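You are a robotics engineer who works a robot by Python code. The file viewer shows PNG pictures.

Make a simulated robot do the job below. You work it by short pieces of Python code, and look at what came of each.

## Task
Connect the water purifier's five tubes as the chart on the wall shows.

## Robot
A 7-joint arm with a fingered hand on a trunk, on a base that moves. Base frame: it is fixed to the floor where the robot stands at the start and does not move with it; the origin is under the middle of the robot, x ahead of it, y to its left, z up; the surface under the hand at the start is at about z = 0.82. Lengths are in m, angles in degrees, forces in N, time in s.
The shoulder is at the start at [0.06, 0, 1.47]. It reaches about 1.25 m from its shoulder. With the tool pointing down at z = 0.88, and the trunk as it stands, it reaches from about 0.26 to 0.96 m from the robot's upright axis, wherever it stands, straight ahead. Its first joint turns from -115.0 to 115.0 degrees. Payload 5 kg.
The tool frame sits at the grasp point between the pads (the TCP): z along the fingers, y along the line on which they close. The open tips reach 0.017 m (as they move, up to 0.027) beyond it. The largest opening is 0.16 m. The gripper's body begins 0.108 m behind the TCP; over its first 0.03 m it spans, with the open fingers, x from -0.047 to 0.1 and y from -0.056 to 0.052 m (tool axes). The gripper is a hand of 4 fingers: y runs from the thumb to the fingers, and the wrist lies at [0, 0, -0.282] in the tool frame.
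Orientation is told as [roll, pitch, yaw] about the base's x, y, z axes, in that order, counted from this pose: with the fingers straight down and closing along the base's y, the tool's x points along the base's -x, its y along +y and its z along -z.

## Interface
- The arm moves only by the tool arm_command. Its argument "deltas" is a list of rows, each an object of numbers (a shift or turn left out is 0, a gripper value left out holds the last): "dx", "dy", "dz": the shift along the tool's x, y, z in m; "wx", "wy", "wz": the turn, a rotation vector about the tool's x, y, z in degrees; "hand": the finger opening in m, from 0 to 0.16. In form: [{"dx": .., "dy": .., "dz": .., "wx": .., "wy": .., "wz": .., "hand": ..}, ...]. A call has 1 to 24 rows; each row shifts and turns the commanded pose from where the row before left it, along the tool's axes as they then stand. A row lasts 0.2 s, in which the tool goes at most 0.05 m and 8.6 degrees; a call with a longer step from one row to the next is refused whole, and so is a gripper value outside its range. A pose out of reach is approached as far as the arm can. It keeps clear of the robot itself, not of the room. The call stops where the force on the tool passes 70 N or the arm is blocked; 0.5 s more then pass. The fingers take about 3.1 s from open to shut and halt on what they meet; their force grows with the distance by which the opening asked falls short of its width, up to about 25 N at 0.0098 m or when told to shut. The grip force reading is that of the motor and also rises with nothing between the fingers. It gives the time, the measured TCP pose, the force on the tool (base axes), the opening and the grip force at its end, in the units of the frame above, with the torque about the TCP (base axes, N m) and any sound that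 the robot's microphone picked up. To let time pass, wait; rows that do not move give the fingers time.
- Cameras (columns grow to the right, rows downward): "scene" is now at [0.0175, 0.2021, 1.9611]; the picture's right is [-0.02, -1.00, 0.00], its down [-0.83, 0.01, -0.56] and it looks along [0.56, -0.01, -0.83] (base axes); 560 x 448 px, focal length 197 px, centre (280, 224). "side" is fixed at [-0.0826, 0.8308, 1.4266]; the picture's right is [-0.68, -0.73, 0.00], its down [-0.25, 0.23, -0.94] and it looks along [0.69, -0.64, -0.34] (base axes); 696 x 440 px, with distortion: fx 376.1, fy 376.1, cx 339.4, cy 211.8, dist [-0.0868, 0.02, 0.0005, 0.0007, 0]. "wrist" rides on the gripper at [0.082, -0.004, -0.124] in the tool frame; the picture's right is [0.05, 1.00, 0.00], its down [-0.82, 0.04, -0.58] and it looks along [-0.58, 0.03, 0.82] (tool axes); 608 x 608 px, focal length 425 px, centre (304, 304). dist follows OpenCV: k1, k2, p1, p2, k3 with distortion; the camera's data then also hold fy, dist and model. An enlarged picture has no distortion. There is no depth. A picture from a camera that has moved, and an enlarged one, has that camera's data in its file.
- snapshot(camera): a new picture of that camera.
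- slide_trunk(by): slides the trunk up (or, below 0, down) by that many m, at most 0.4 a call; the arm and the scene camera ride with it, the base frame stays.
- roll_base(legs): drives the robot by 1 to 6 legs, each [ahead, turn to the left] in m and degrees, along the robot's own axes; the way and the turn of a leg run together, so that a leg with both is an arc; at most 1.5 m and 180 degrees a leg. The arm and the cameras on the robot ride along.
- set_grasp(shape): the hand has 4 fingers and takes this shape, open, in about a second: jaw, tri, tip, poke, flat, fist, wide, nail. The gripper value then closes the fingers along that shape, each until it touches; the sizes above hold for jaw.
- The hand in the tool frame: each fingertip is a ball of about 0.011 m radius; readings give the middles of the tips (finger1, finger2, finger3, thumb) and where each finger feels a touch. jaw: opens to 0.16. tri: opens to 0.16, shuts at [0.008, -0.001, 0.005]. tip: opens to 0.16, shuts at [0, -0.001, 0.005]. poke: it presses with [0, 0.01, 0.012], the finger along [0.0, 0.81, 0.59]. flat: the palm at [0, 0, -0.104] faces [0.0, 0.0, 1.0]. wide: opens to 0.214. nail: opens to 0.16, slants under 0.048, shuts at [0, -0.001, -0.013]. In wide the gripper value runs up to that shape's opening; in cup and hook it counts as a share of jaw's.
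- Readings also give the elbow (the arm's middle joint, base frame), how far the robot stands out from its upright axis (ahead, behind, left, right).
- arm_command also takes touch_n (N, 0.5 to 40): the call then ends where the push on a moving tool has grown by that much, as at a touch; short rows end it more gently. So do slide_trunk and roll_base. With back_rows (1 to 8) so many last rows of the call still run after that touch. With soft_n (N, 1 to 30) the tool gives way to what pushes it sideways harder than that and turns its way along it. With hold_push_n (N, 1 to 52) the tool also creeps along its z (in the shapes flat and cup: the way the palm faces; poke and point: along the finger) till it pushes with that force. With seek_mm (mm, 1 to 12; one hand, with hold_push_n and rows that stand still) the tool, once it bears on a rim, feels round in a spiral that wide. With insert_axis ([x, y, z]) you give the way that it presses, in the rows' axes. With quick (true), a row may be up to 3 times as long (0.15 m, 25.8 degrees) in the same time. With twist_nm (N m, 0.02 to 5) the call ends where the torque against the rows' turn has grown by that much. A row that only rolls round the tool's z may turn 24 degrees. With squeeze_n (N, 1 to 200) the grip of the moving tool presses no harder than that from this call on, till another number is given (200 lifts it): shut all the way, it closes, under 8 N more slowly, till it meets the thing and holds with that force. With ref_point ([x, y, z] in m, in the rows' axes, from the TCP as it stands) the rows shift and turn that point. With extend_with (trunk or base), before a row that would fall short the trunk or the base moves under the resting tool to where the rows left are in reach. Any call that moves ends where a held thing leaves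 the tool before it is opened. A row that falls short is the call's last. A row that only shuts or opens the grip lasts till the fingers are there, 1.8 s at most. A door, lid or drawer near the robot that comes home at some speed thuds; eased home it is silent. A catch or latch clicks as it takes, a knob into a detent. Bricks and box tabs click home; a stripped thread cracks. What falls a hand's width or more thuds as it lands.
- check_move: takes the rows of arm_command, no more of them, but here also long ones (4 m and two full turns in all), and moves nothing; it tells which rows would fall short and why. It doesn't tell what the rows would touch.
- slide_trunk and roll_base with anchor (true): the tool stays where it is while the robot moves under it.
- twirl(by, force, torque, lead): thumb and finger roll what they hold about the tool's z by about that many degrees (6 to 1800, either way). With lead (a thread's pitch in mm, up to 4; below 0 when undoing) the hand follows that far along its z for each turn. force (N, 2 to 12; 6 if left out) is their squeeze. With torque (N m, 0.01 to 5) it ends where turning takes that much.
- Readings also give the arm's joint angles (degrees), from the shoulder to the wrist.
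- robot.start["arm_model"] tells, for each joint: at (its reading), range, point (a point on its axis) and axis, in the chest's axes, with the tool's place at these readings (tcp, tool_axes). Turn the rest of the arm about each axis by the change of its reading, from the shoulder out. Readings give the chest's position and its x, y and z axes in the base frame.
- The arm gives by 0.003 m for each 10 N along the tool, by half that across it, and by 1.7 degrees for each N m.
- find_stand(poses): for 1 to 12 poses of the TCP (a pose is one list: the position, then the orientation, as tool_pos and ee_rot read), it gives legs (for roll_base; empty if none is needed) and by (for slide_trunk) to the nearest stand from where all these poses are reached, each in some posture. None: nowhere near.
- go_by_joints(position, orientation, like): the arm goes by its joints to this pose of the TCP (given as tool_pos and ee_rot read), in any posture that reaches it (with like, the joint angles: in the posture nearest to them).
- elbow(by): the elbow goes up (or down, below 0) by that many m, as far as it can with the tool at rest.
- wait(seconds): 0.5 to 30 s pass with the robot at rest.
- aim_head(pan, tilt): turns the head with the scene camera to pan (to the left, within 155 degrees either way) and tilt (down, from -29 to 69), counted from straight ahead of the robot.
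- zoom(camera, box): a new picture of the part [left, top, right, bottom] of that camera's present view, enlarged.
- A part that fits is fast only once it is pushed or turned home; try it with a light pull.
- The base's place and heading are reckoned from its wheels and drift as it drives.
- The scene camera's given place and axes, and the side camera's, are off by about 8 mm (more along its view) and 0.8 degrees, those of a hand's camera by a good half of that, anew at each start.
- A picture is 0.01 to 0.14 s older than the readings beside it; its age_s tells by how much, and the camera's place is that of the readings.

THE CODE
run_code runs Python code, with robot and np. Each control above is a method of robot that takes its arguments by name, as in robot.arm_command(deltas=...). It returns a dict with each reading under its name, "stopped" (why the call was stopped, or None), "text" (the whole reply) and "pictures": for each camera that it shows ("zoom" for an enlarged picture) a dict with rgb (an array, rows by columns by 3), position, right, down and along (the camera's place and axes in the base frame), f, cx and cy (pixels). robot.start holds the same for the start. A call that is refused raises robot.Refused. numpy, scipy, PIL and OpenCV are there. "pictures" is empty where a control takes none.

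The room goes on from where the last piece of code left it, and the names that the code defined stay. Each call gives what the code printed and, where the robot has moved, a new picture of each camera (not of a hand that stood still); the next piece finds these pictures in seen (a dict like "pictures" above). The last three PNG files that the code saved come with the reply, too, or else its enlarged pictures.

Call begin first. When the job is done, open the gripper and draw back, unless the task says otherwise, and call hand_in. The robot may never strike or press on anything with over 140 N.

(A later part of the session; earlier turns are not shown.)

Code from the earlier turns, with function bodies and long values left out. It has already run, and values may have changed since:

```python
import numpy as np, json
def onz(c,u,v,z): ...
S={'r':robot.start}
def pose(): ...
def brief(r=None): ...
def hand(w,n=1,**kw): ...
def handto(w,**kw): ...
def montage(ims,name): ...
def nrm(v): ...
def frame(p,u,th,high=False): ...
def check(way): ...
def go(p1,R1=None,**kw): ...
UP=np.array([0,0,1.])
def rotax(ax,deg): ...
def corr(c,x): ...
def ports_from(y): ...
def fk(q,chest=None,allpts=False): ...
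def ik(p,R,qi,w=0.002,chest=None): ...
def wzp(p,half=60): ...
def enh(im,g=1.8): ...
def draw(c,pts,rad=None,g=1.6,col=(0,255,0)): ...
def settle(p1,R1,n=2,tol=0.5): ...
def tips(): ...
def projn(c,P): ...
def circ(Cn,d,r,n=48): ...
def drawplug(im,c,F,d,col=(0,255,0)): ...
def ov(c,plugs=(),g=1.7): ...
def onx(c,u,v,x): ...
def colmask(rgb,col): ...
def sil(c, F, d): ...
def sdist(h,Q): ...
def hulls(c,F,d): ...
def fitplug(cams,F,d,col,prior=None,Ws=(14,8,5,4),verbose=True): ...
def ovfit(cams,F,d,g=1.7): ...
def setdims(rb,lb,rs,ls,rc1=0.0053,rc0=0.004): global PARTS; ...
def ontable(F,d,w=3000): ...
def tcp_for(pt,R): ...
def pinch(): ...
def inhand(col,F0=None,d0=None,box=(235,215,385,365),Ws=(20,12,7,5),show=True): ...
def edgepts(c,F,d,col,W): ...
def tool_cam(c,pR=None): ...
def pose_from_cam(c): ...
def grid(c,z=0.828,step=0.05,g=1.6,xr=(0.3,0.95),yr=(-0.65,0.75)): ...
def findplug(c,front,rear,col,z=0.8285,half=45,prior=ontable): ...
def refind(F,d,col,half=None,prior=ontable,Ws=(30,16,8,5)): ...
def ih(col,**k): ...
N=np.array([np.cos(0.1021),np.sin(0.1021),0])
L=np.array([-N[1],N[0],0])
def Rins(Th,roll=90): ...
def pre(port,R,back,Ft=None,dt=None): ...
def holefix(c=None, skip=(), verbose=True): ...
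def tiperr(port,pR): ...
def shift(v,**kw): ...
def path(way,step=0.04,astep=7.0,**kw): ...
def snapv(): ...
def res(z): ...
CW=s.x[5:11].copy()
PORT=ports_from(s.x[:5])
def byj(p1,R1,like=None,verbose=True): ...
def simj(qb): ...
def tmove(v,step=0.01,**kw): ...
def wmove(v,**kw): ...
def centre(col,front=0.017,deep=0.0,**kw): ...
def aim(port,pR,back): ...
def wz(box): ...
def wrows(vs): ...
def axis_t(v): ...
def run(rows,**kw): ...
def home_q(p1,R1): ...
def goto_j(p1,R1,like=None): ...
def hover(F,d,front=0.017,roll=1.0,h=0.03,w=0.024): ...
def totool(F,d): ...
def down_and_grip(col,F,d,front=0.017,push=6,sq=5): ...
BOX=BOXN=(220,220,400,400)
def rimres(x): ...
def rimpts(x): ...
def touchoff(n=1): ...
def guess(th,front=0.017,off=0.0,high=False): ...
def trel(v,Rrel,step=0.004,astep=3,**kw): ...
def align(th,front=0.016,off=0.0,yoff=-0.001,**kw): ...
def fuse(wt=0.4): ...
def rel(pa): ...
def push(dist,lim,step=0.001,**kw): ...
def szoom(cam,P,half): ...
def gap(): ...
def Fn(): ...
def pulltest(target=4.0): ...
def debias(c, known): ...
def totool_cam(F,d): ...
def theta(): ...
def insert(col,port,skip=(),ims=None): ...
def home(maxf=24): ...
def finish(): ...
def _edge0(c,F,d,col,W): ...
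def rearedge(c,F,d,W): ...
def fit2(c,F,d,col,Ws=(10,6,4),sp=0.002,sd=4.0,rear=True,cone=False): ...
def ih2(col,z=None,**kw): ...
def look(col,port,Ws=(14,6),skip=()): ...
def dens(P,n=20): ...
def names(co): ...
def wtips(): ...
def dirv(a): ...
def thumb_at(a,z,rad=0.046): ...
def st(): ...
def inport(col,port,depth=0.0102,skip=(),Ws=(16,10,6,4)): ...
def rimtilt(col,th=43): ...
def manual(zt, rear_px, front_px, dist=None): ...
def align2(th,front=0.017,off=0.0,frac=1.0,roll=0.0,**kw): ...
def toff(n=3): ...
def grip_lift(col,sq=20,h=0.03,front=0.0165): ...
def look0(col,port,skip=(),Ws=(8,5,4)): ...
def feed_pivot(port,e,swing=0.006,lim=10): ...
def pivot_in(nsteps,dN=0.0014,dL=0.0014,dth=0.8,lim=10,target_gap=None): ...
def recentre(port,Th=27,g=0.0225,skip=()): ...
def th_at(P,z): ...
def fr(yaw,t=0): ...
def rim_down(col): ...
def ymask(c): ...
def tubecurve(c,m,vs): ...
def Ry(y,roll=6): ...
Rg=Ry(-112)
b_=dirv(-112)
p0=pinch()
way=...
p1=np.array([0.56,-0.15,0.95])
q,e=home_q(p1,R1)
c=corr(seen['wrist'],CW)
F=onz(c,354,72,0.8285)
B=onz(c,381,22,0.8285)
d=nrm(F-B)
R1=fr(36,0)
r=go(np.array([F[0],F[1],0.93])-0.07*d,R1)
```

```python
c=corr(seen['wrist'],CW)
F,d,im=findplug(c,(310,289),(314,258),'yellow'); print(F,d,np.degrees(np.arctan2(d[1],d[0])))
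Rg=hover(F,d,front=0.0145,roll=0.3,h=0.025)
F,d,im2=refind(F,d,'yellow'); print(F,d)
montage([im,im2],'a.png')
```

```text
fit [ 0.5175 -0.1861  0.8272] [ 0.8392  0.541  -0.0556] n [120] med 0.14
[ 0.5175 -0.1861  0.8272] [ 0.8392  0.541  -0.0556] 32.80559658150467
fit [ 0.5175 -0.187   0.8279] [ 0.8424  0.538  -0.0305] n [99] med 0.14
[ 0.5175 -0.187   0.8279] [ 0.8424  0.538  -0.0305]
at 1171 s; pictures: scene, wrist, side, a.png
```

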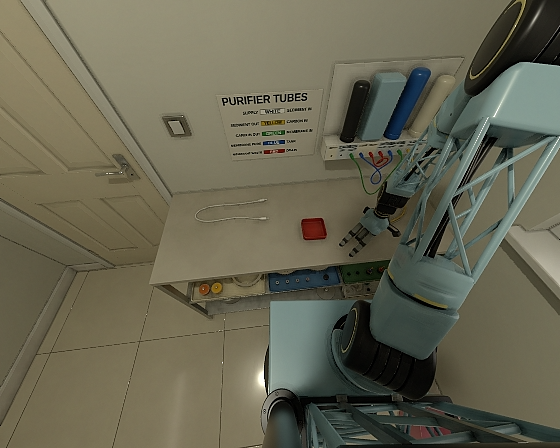

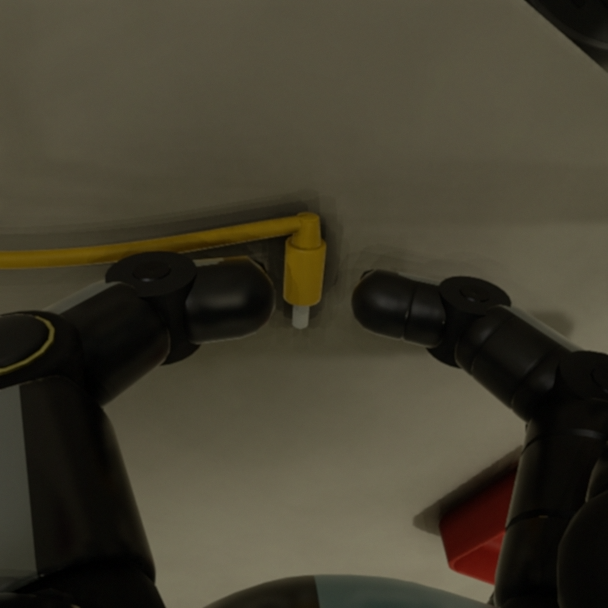

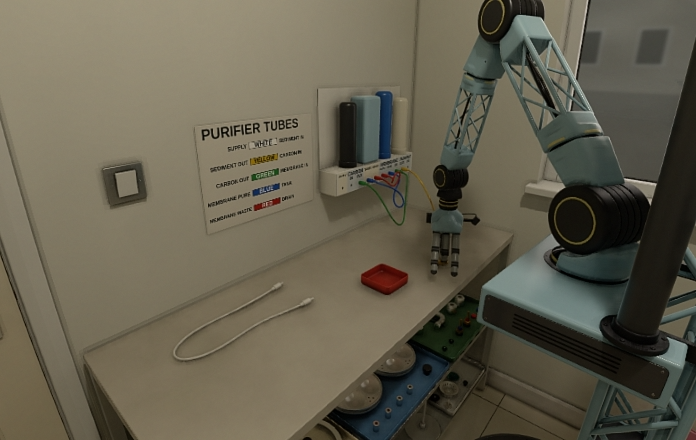

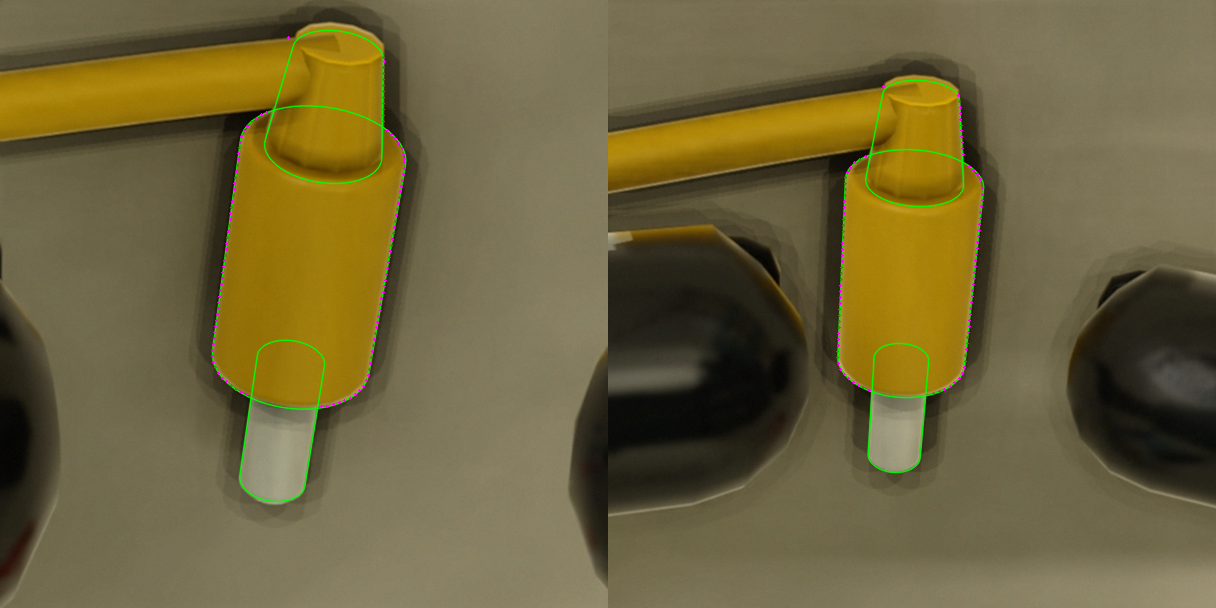

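```python
ims=down_and_grip('yellow',F,d,front=0.0145)
S['nostem']=False
out=grip_lift('yellow',front=0.0145)
montage([out if isinstance(out,np.ndarray) else out[-1]],'a.png')
```

```text
fit [ 0.5176 -0.187   0.8279] [ 0.8426  0.5378 -0.0289] n [99] med 0.15
STOPPED stopped in row 6: the force on the tool changed by as much as was asked; the commanded pos
w 0.0249 ff 0.0 F [0.5, -0.9, 1.2] tips [0.0002, 0.0221, -0.0117] [0.0, -0.0248, -0.0144] touch [None, None, None, [0.0005, -0.0248, -0.0017]] stop stopped in row 6: the force on the tool changed by as much as was asked; the commanded pose now lies on the row's line, as far along as the tool got None
[ 0.5064 -0.1923  0.8322]
w 0.0156 ff 0.1 F [-0.3, -1.2, 8.4] tips [0.0, 0.0155, -0.0116] [-0.0003, -0.0199, -0.0146] touch [None, [0.0002, 0.0144, -0.0043], None, [0.0001, -0.0196, -0.0022]] stop None None
[ 0.5064 -0.193   0.8314]
w 0.0113 ff 9.3 F [-0.5, 2.5, 6.9] tips [-0.0002, 0.0143, -0.0137] [-0.0007, -0.0195, -0.0154] touch [[0.0303, 0.1172, 0.0002], [0.0, 0.0059, -0.0118], [-0.0305, 0.1182, -0.0011], [-0.0009, -0.0128, -0.0106]] stop None None
w 0.0079 ff 19.7 F [0.2, -0.2, -0.3] tips [0.0002, 0.0129, -0.0121] [-0.0005, -0.0178, -0.0157] touch [None, [0.0007, 0.007, -0.0104], None, [-0.0001, -0.0076, -0.0124]] stop None None
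inhand F [-0.0127 -0.0028 -0.0098] d [-0.999  -0.0401  0.019 ] theta 1.1 yaw -2.3 front 12.8 off [ 0.1098 -1.313   2.9957] n 80
at 1178 s; pictures: scene, wrist, side, a.png
```

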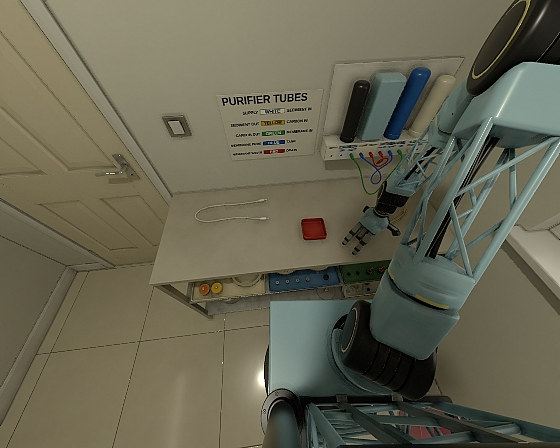

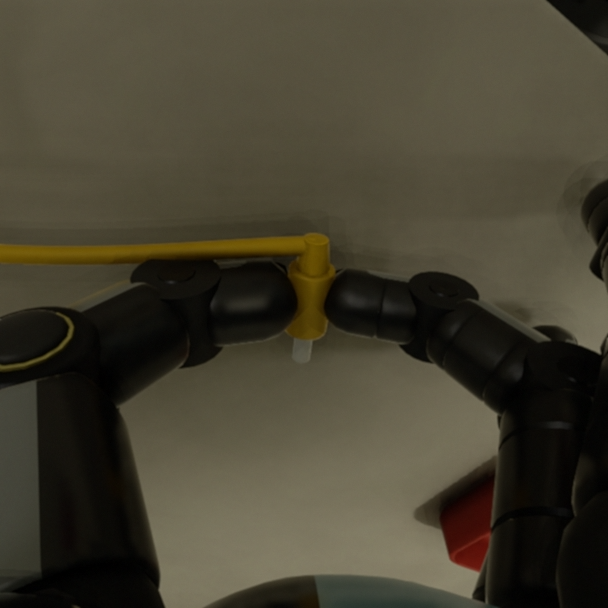

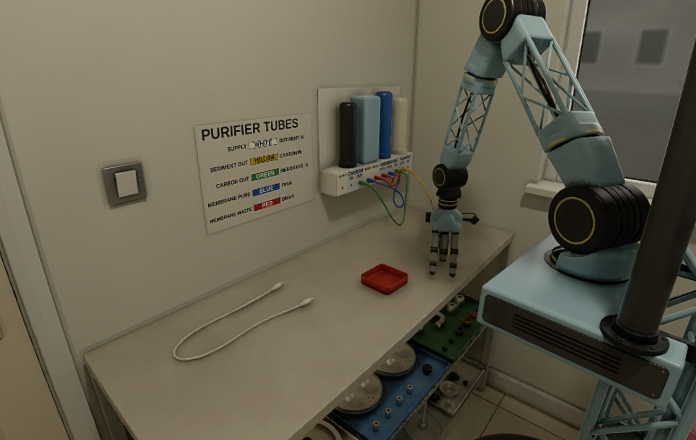

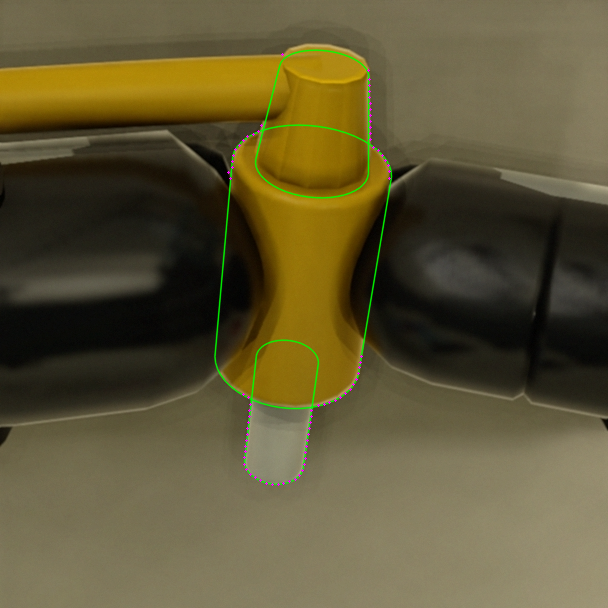

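```python
S['port']=1
Ra=rotax(UP,10)@frame(N,UP,2)
pa_=PORT[1]-0.24*N+0.02*UP
p0,R0_=pose()
way=[(p0+[0.01,0.0,0.08],R0_),(tcp_for(pa_,Ra),Ra)]
r=path(way,step=0.02,astep=4); brief(r); tips()
im=ih('yellow',Ws=(14,8,5,4)); montage([im],'a.png')
```

```text
t 1181.4 pos [0.6069, -0.1209, 1.0525] rot [-0.3, -1.9, 15.4] F [1.3, -0.9, -0.8] T [-0.01, -0.01, -0.02] w 0.0079 ff 19.9 stop None
   q [14.1, 17.6, 1.5, 117.1, 0.3, 43.5, -118.3] elbow [0.2493, -0.0457, 1.6295]
w 0.0079 ff 19.9 F [1.3, -0.9, -0.8] tips [0.0002, 0.0129, -0.0121] [-0.0005, -0.0178, -0.0157] touch [None, [0.0001, 0.006, -0.0098], None, [0.0, -0.0071, -0.0119]] stop None None
inhand F [-0.0144 -0.0028 -0.0075] d [-0.9992 -0.0402 -0.0082] theta -0.5 yaw -2.3 front 14.4 off [ 0.0015 -1.1937  5.6643] n 83
at 1182 s; pictures: scene, wrist, side, a.png
```

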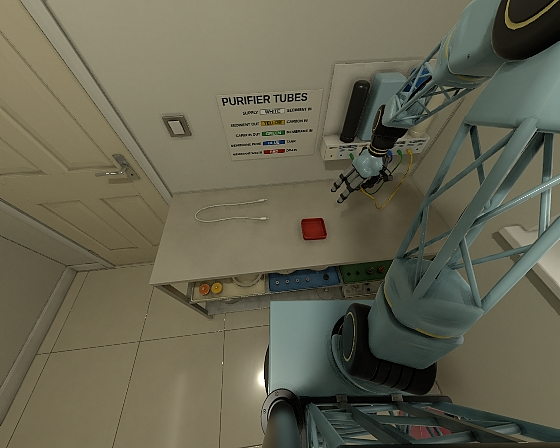

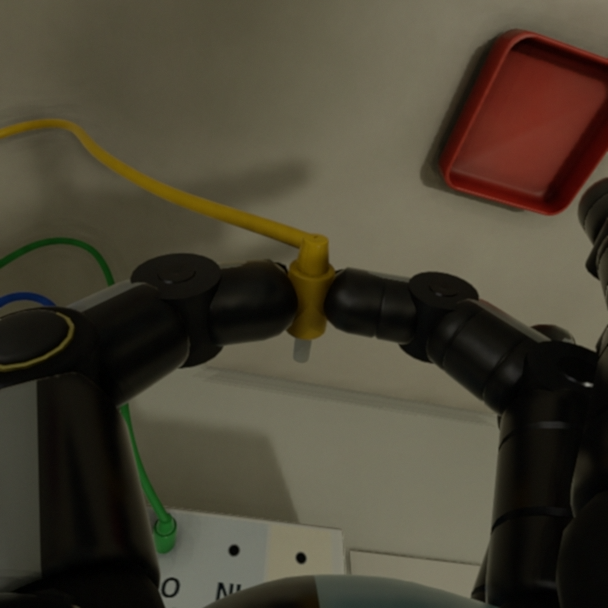

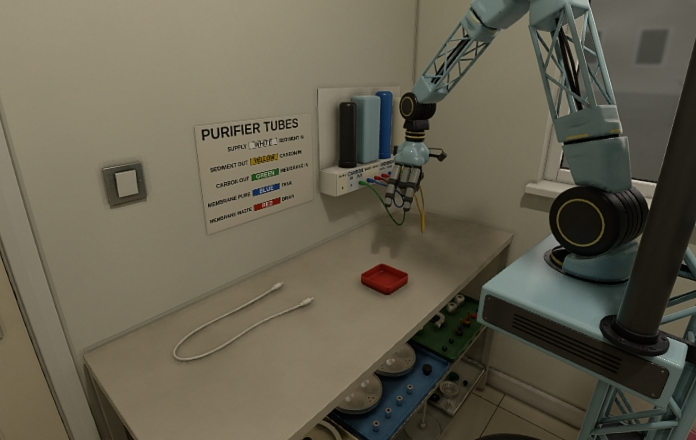

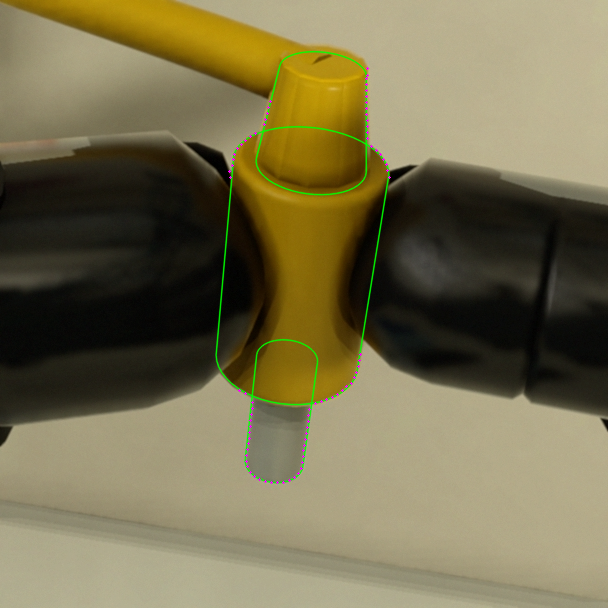

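```python
guess(0,0.0138,0.0045); S['Ft'][1]-=0.0012; S['dt']=nrm([-1,-0.04,0])
Ri=rotax(L,-2.0)@Rins(4)
dw=Ri@S['dt']; print('dir left %.1f up %.1f'%(np.degrees(np.arctan2(dw@L,dw@N)),np.degrees(np.arcsin(dw[2]))))
Rm=rotax(UP,6)@Rins(3,roll=45)
way=[(tcp_for(PORT[1]-0.22*N+0.02*UP,Rm),Rm),(pre(1,Ri,0.17)+0.01*UP,Ri),(pre(1,Ri,0.03),Ri),(pre(1,Ri,-0.012),Ri)]
check(way);
```

```text
dir left 4.0 up 4.3
every row is in reach
fingertips at the last pose, as now bent (base frame): [[0.801, -0.117, 0.945], [0.825, -0.096, 1.028], [0.86, -0.107, 0.947], [0.823, -0.093, 1.059]]
at 1182 s; pictures: scene, wrist, side
```

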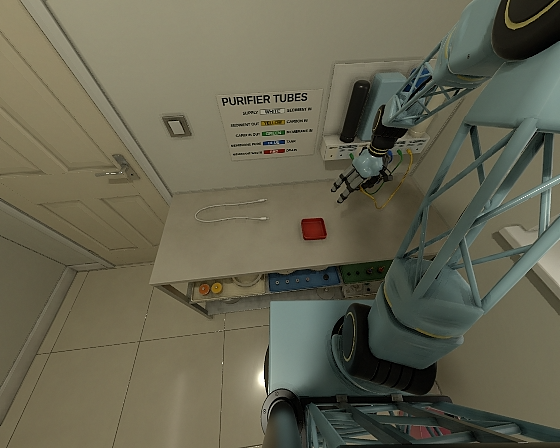

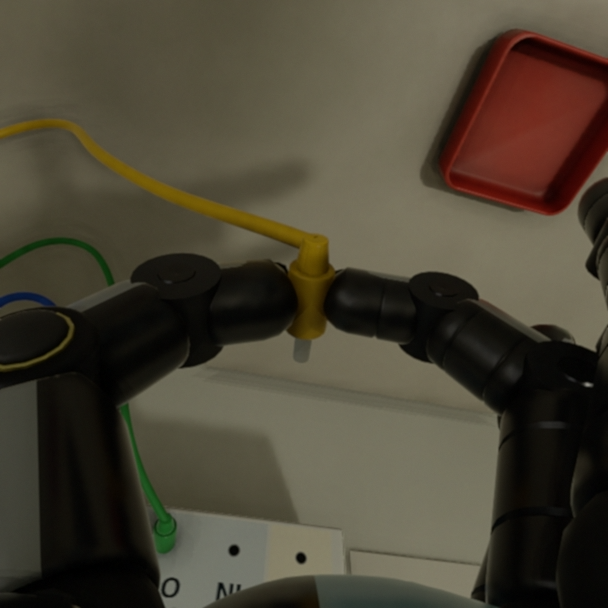

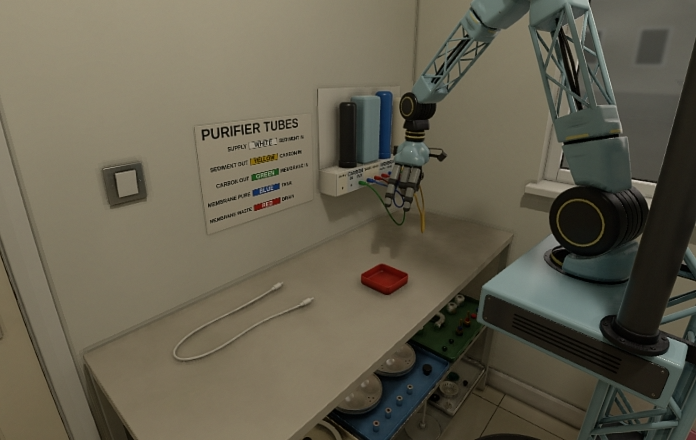

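```python
Ri=rotax(L,2.0)@Rins(4)
way=[(tcp_for(PORT[1]-0.22*N+0.02*UP,Rm),Rm),(pre(1,Ri,0.17)+0.01*UP,Ri),(pre(1,Ri,0.12),Ri)]
r=path(way,step=0.02,astep=4); brief(r); tips()
print('elbow from wall',(PORT[0]+0.08*N-np.array(r['elbow']))@N)
im=ih('yellow',Ws=(14,8,5,4)); montage([im],'a.png')
```

```text
t 1188.4 pos [0.6934, -0.1227, 1.0414] rot [-89.8, 2.0, 10.0] F [-0.4, 0.2, 0.2] T [0.02, 0.03, -0.02] w 0.0074 ff 20.0 stop None
   q [-37.3, 53.4, -28.3, 110.7, -72.8, 72.4, -26.0] elbow [0.408, 0.2403, 1.4319]
w 0.0074 ff 20.0 F [-0.4, 0.2, 0.2] tips [0.0002, 0.0129, -0.0121] [-0.0002, -0.0166, -0.0148] touch [None, [-0.0007, 0.0053, -0.0096], None, [0.0007, -0.0081, -0.012]] stop None None
elbow from wall 0.4789528778790734
inhand F [-0.0136 -0.0026 -0.0075] d [-0.9995 -0.0307 -0.0113] theta -0.6 yaw -1.8 front 13.6 off [-0.0292 -1.1437  5.6944] n 85
at 1189 s; pictures: scene, wrist, side, a.png
```

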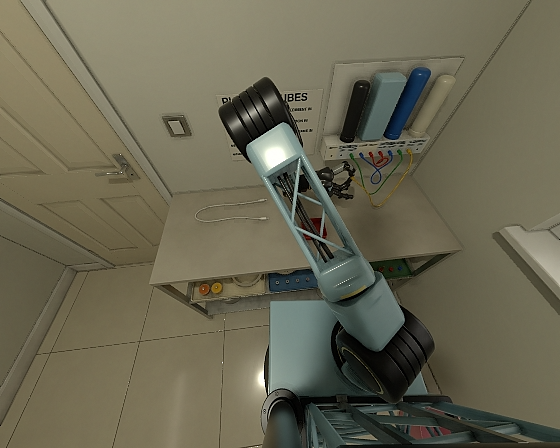

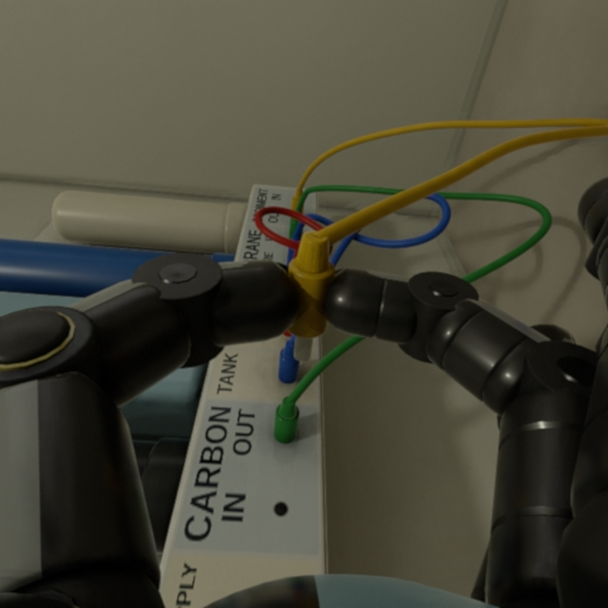

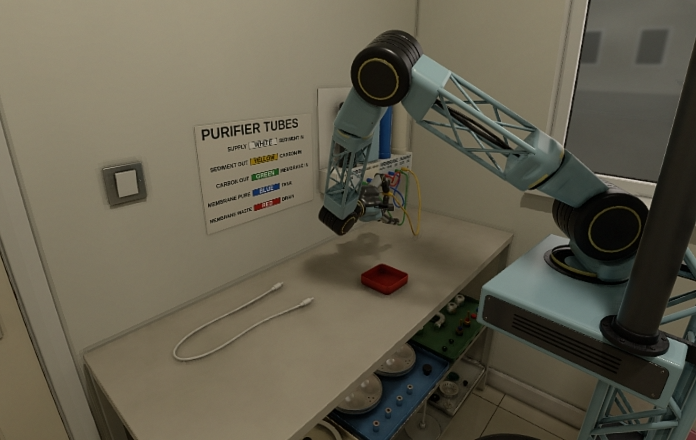

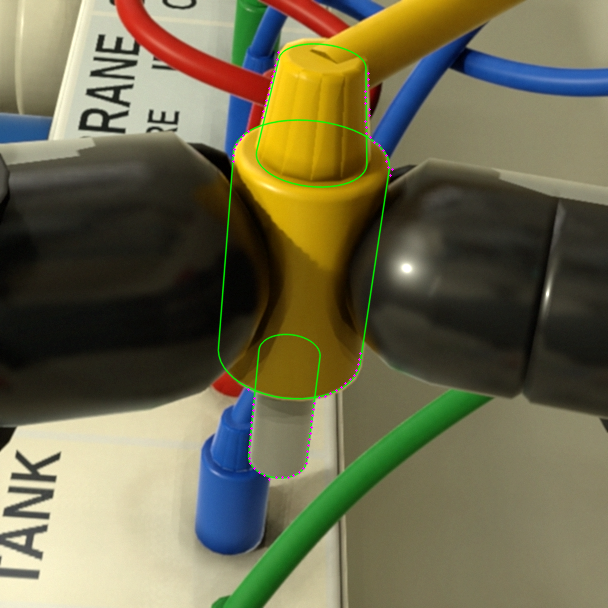

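```python
S['Ft'][2]=-0.0082; S['Ft'][0]=-0.0132
Ri=rotax(L,2.0)@Rins(5)
r=path([(pre(1,Ri,0.03),Ri)],step=0.01,astep=3); brief(r); st()
im,pR,e=look0('yellow',1,skip=(2,3,4,5,6,7,8))
p,R=pose(); w_=p+R@[0,0,-0.282]; print('wrist from wall',(PORT[0]+0.08*N-w_)@N)
z1=szoom('side',w_,60)
montage([im,z1['rgb']],'a.png')
```

```text
t 1192.2 pos [0.7902, -0.1134, 1.0448] rot [-89.7, 2.0, 10.8] F [0.0, 0.4, -0.9] T [-0.01, 0.02, -0.02] w 0.0074 ff 20.0 stop None
   q [-33.6, 58.1, -28.1, 96.1, -71.6, 73.1, -35.3] elbow [0.4376, 0.2302, 1.3931]
pinch(N,L,U) [-55.9   1.6   0.8] F [ 0.   0.4 -0.9] Tz -0.02 w 0.0074 ff 20.0 ([0.0005, 0.0063, -0.01], [-0.0002, -0.0076, -0.0109])
inhand F [-0.0141 -0.0024 -0.0067] d [-0.9997 -0.023  -0.0128] theta -0.7 yaw -1.3 front 14.1 off [-0.0587 -1.0959  6.5281] n 85
holes [0] shift [ 0.0063 -0.0916  0.5153] res 0.04098058805345772
tip rel port (N,L,U) mm [-27.2196  -2.1743   1.2977] dir left 5.8 up -0.7
wrist from wall 0.15907489104625924
at 1192 s; pictures: scene, wrist, side, a.png
```

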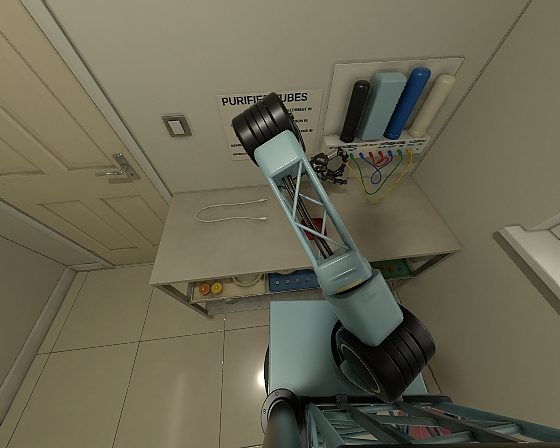

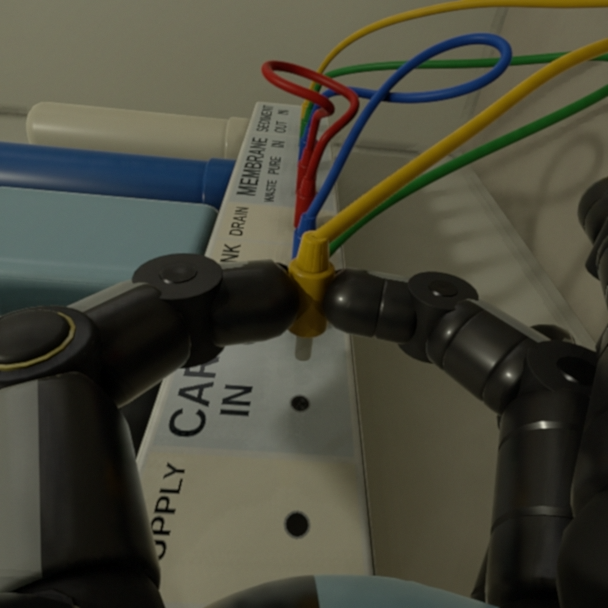

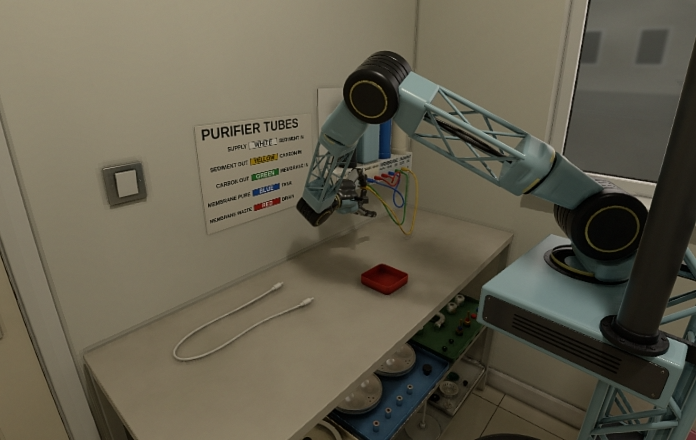

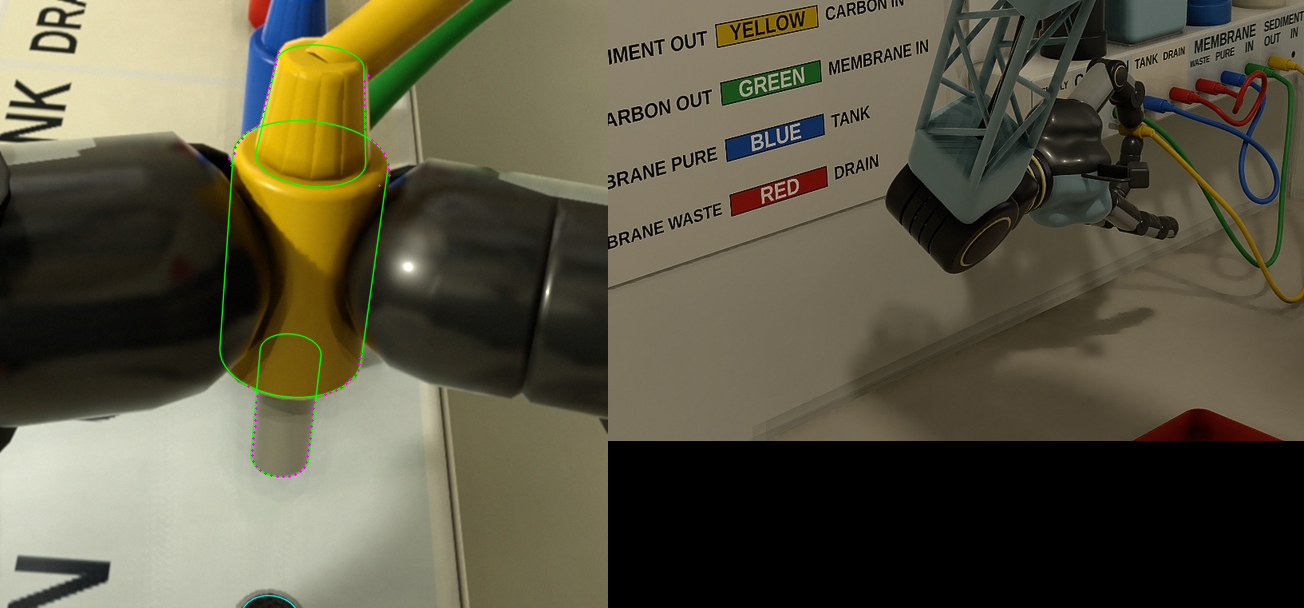

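```python
r=run(wrows([0.0115*N+0.0003*L-0.0005*UP]*2+[np.zeros(3)])); st()
im,pR,e=look0('yellow',1,skip=(2,3,4,5,6,7,8))
montage([im],'a.png')
```

```text
pinch(N,L,U) [-34.2   3.4  -0.2] F [-0.5 -0.1 -0.9] Tz -0.01 w 0.0074 ff 20.2 ([-0.0003, 0.0064, -0.0097], [0.0, -0.0079, -0.0105])
inhand F [-0.0141 -0.0024 -0.0067] d [-0.9992 -0.0241 -0.0305] theta -1.7 yaw -1.4 front 14.0 off [-0.1803 -1.1062  6.7753] n 90
holes [0] shift [0.3058 0.6771 0.8786] res 0.07377288229110945
tip rel port (N,L,U) mm [-4.487  -0.147  -0.4703] dir left 6.7 up -0.7
at 1193 s; pictures: scene, wrist, side, a.png
```

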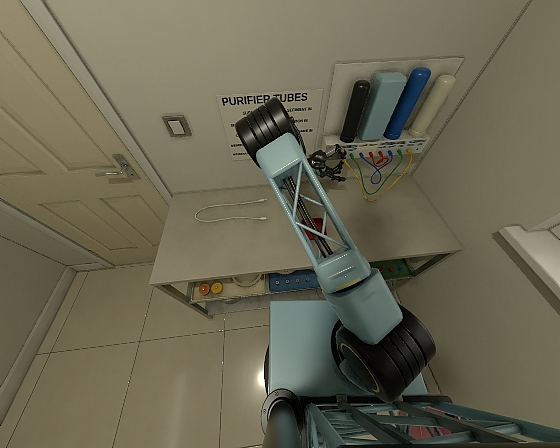

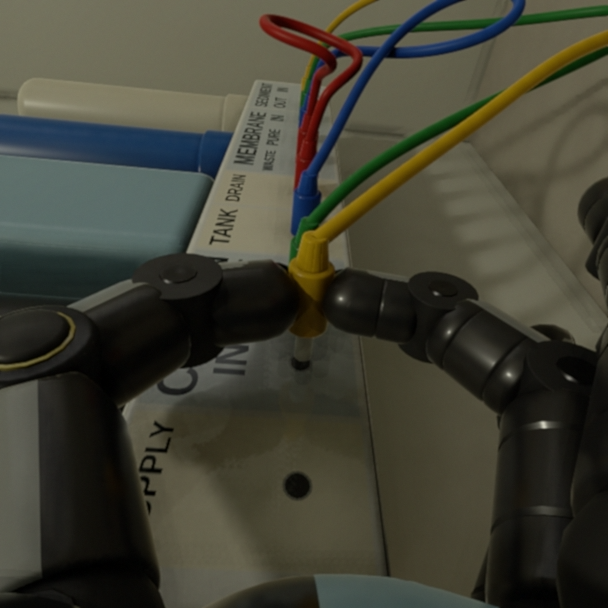

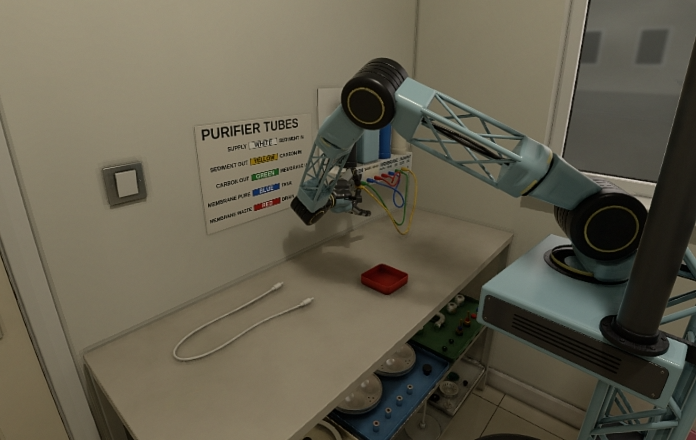

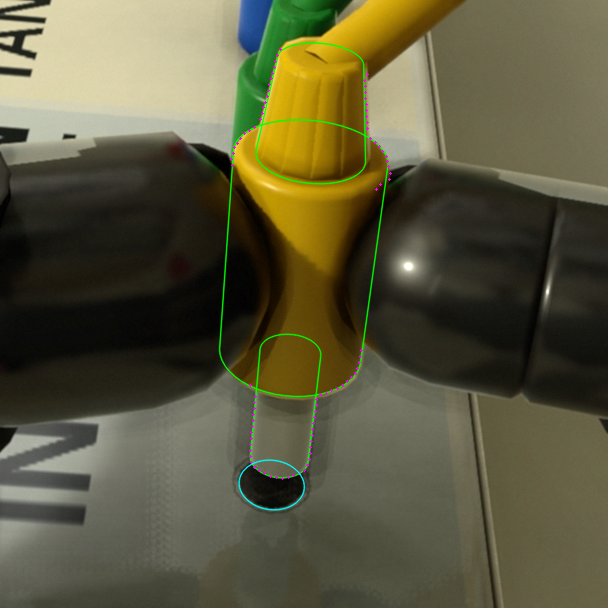

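```python
r=run(wrows([-0.0013*L+0.0005*UP+0.001*N,np.zeros(3)])); st()
r=run(wrows([0.001*N]*7),touch_n=3.5); st(); print(r['stopped'])
i1=enh(wz(BOX)['rgb'])
montage([i1],'a.png')
```

```text
pinch(N,L,U) [-32.6   2.5   0.6] F [-0.3 -0.3 -0.5] Tz 0.03 w 0.0075 ff 19.9 ([0.0001, 0.0063, -0.0104], [-0.0004, -0.0087, -0.011])
pinch(N,L,U) [-26.    3.7  -0.7] F [ 0.   0.2 -0.2] Tz -0.01 w 0.0075 ff 19.8 ([-0.0006, 0.0065, -0.0096], [0.0002, -0.0073, -0.0113])
None
at 1196 s; pictures: scene, wrist, side, a.png
```

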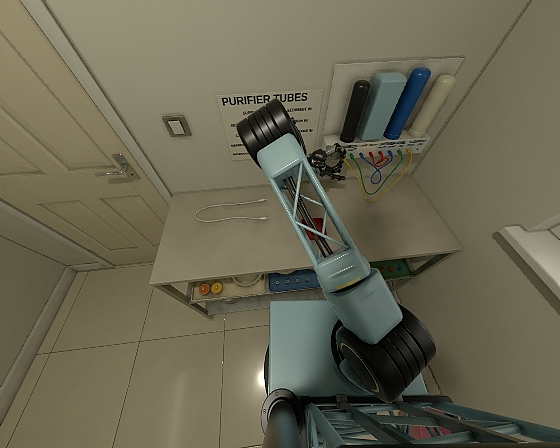

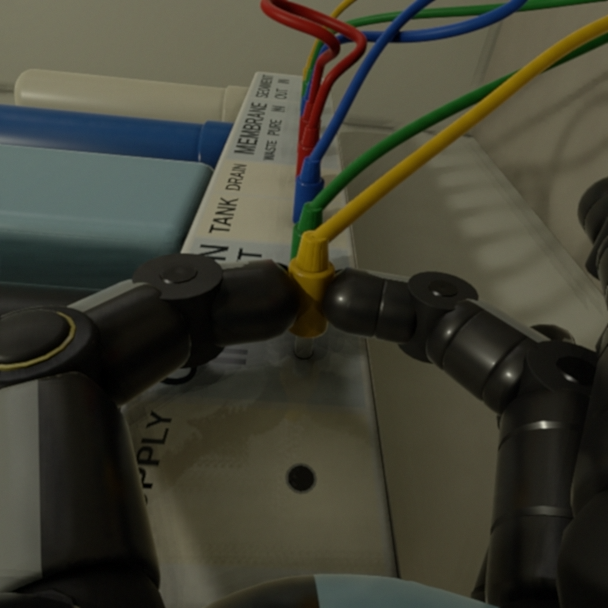

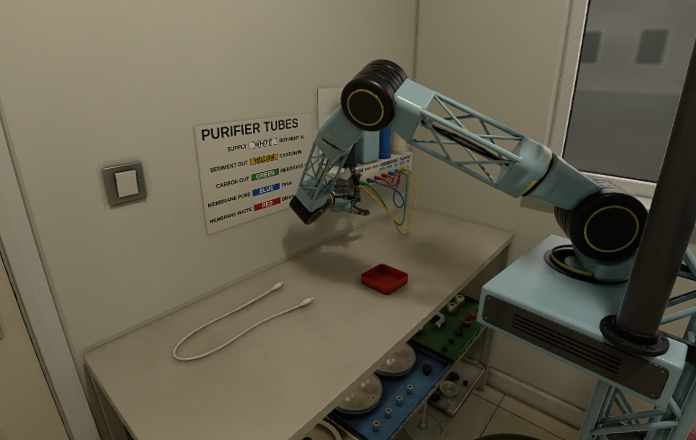

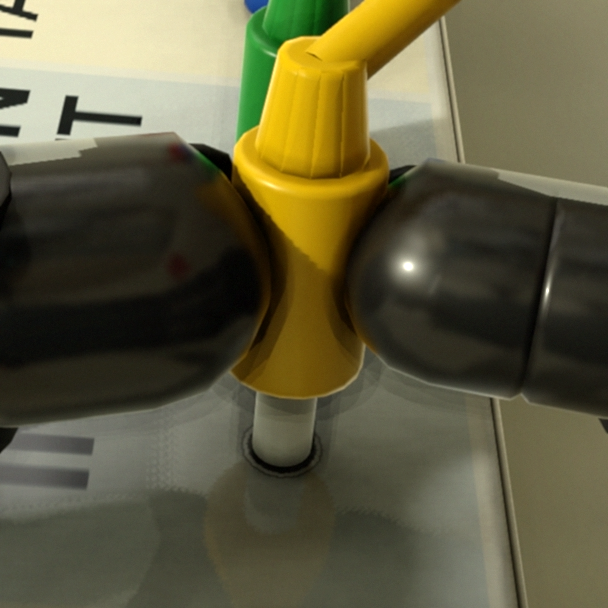

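```python
pivot_in(6,dN=0.0014,dL=0.0004,dth=0.0,lim=9,target_gap=18.0)
i1=enh(wz(BOX)['rgb'])
montage([i1],'a.png')
```

```text
pinch(N,L,U) [-23.6   1.1  -0.3] F [-2.2 -0.1  0. ] Tz 0.04 w 0.0075 ff 19.9 ([0.0003, 0.0053, -0.0108], [-0.0008, -0.0087, -0.0113])
pinch(N,L,U) [-24.4   2.4   0.4] F [-4.1  0.4 -1.4] Tz 0.07 w 0.0075 ff 19.7 ([-0.0002, 0.0062, -0.0095], [0.0002, -0.0084, -0.0104])
pinch(N,L,U) [-23.5   2.6  -0.1] F [-5.7  0.3 -0.5] Tz 0.08 w 0.0075 ff 20.0 ([-0.0002, 0.0054, -0.0098], [0.0002, -0.0087, -0.0105])
pinch(N,L,U) [-22.7   3.2  -0.7] F [-5.8  0.3 -0.6] Tz 0.01 w 0.0075 ff 19.9 ([0.0003, 0.0062, -0.0096], [-0.0005, -0.0077, -0.0109])
pinch(N,L,U) [-20.4   3.1  -0.7] F [-5.4  1.2  0.5] Tz 0.02 w 0.0075 ff 20.0 ([0.0003, 0.0059, -0.01], [0.0005, -0.0083, -0.0105])
pinch(N,L,U) [-19.4   2.5   0. ] F [-6.8  0.9 -0.6] Tz 0.05 w 0.0075 ff 19.8 ([-0.0002, 0.0059, -0.0105], [-0.0002, -0.0085, -0.0115])
at 1200 s; pictures: scene, wrist, side, a.png
```

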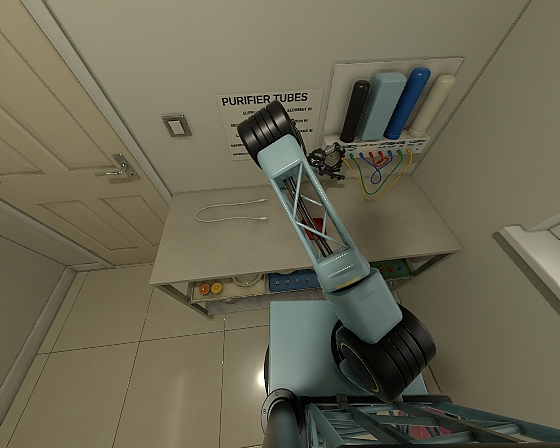

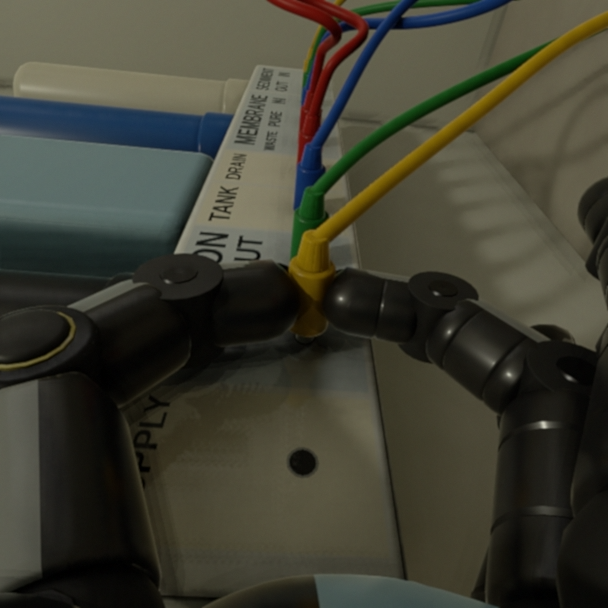

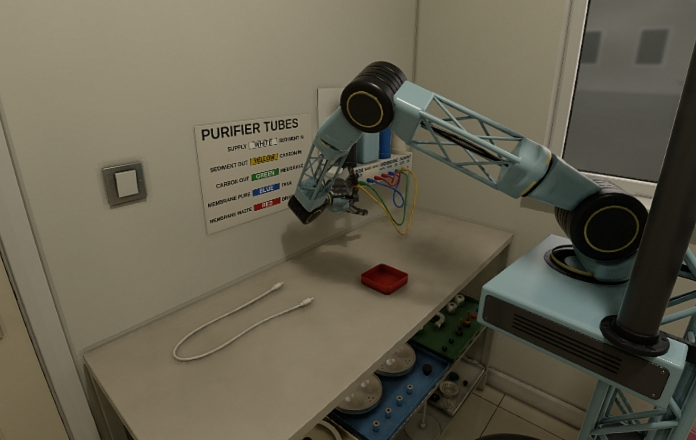

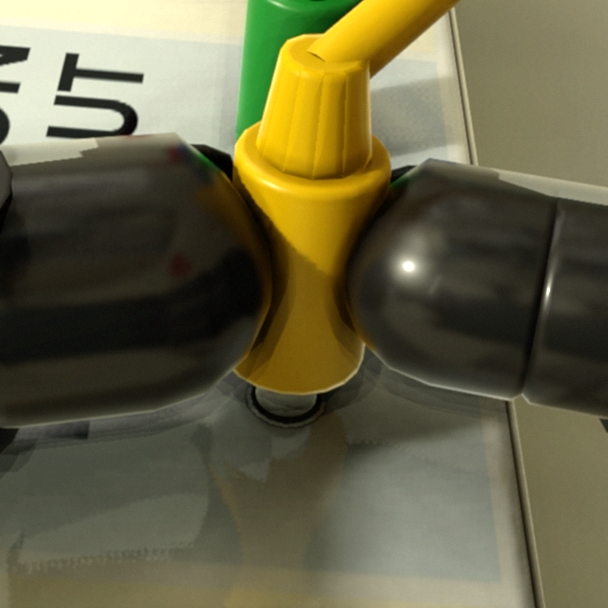

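```python
pivot_in(1,dN=0.0012,dL=0.0004,dth=0.0,lim=9)
r=run(wrows([-0.0012*N,np.zeros(3)])); st()
r=handto(0.019); st()
z=recentre(1,Th=22,skip=(2,3,4,5,6,7,8))
montage([enh(z['rgb'])],'a.png')
```

```text
pinch(N,L,U) [-17.6   4.4   0. ] F [-8.8  0.1 -1.2] Tz 0.05 w 0.0075 ff 19.5 ([-0.0003, 0.0064, -0.0102], [0.0002, -0.0079, -0.0115])
pinch(N,L,U) [-17.7   4.4  -0.1] F [-7.   1.2 -0.3] Tz 0.05 w 0.0075 ff 19.9 ([-0.0004, 0.0053, -0.0101], [-0.0005, -0.007, -0.0112])
pinch(N,L,U) [-18.    4.7  -0.4] F [ 0.7 -0.1  1.5] Tz 0.03 w 0.0189 ff 0.0 None
pinch(N,L,U) [-22.1  -0.9   1.2] F [ 0.7 -0.7 -0.5] Tz 0.04 w 0.0189 ff 0.0 None
holes [0] shift [-0.0123 -0.1426  0.002 ] res 0.008476196533933944
err [-1.  -0.2  1. ]
pinch(N,L,U) [-20.5   0.6  -0.4] F [ 0.2 -0.5 -1. ] Tz 0.0 w 0.0189 ff 0.1 None
at 1206 s; pictures: scene, wrist, side, a.png
```

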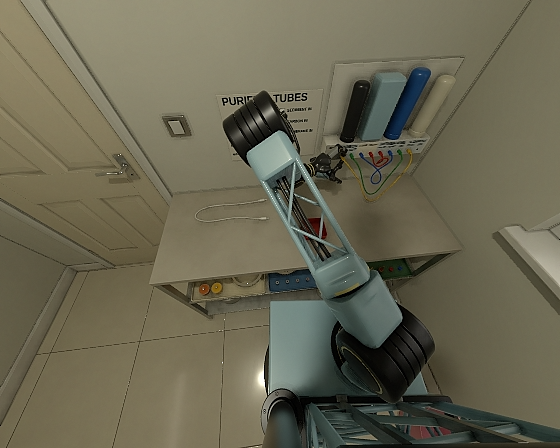

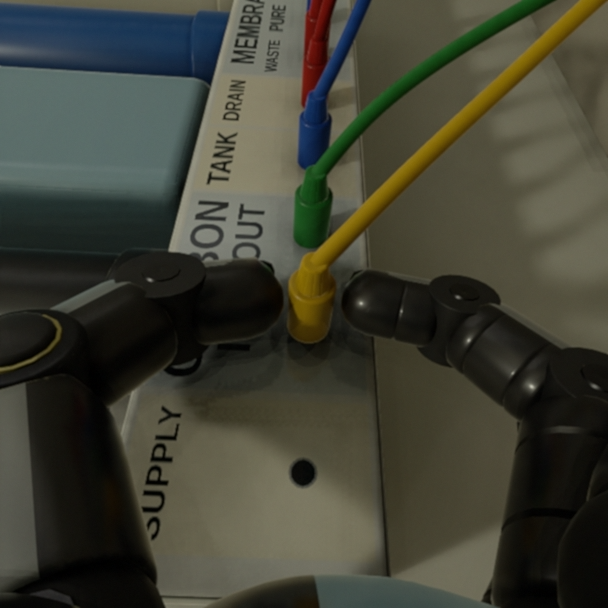

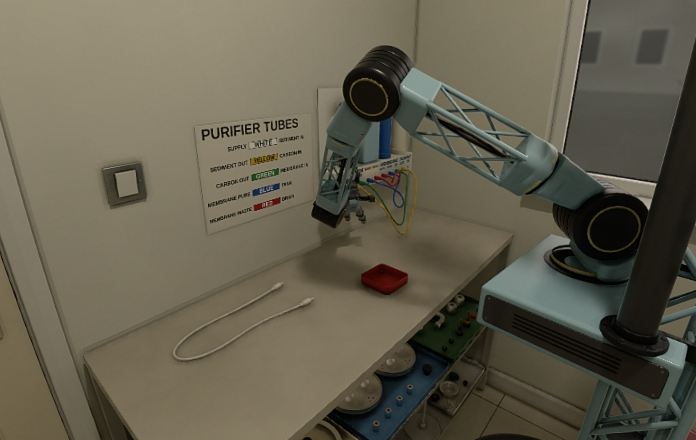

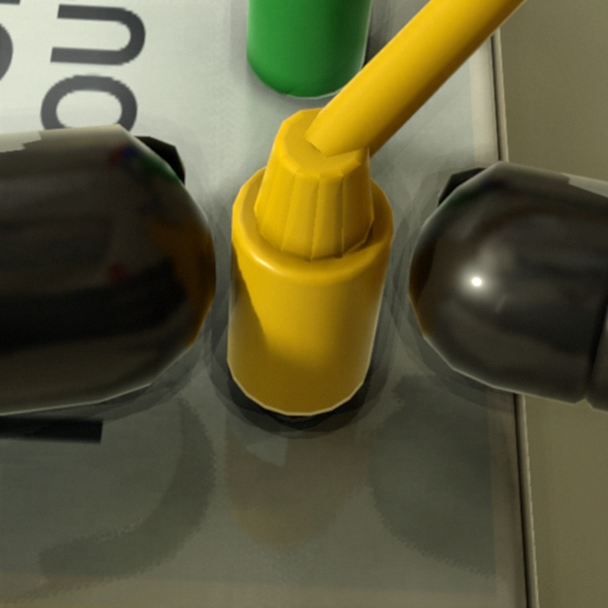

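```python
r=run(wrows([-0.001*N,np.zeros(3)]))
r=hand(0.0,squeeze_n=5); st(); r=hand(0.0,squeeze_n=25); st()
got=finish()
```

```text
pinch(N,L,U) [-20.8   0.5  -0.4] F [ 0.5 -0.4  0.7] Tz -0.03 w 0.0111 ff 4.9 ([0.0008, 0.0055, -0.0124], [-0.0003, -0.0079, -0.0137])
pinch(N,L,U) [-20.5   0.2  -0.4] F [0.4 0.1 0.5] Tz -0.02 w 0.0096 ff 24.9 ([0.0004, 0.0071, -0.0127], [0.0005, -0.0086, -0.0148])
moved [ 1.  -0.  -0.4] F(N,L,U) [-4.7 -0.1 -0.4] w 0.0089 ff 24.8
   pinch-face 19.5
moved [ 1.  -0.4  0.1] F(N,L,U) [-8.2  0.3  0.4] w 0.009 ff 25.1
   pinch-face 18.5
moved [ 0.4 -0.1  0. ] F(N,L,U) [-8.9 -0.5  1. ] w 0.0092 ff 25.1
   pinch-face 18.1
moved [-0.2  0.4  0.5] F(N,L,U) [-13.    0.8   1.5] w 0.0093 ff 24.9
   pinch-face 18.3
moved [ 0.6 -0.2  0.7] F(N,L,U) [-14.5   0.2   0.5] w 0.0099 ff 24.4
   pinch-face 17.7
!! heard: snap
moved [ 4.6 -0.9  0.4] F(N,L,U) [-14.1   0.9   1.6] w 0.0099 ff 24.9
   pinch-face 13.1
snap True
moved [ 0.4 -0.1  0.1] F(N,L,U) [-17.6   2.2   0.9] w 0.0099 ff 25.0
   pinch-face 12.7
pull 5.1 N, pinch-face 13.8
w 0.0305 ff 0.0 F [0.4, -0.2, 0.5] tips [-0.0002, 0.0267, -0.011] [0.0003, -0.0285, -0.0137] touch None stop None None
at 1218 s; pictures: scene, wrist, side
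```

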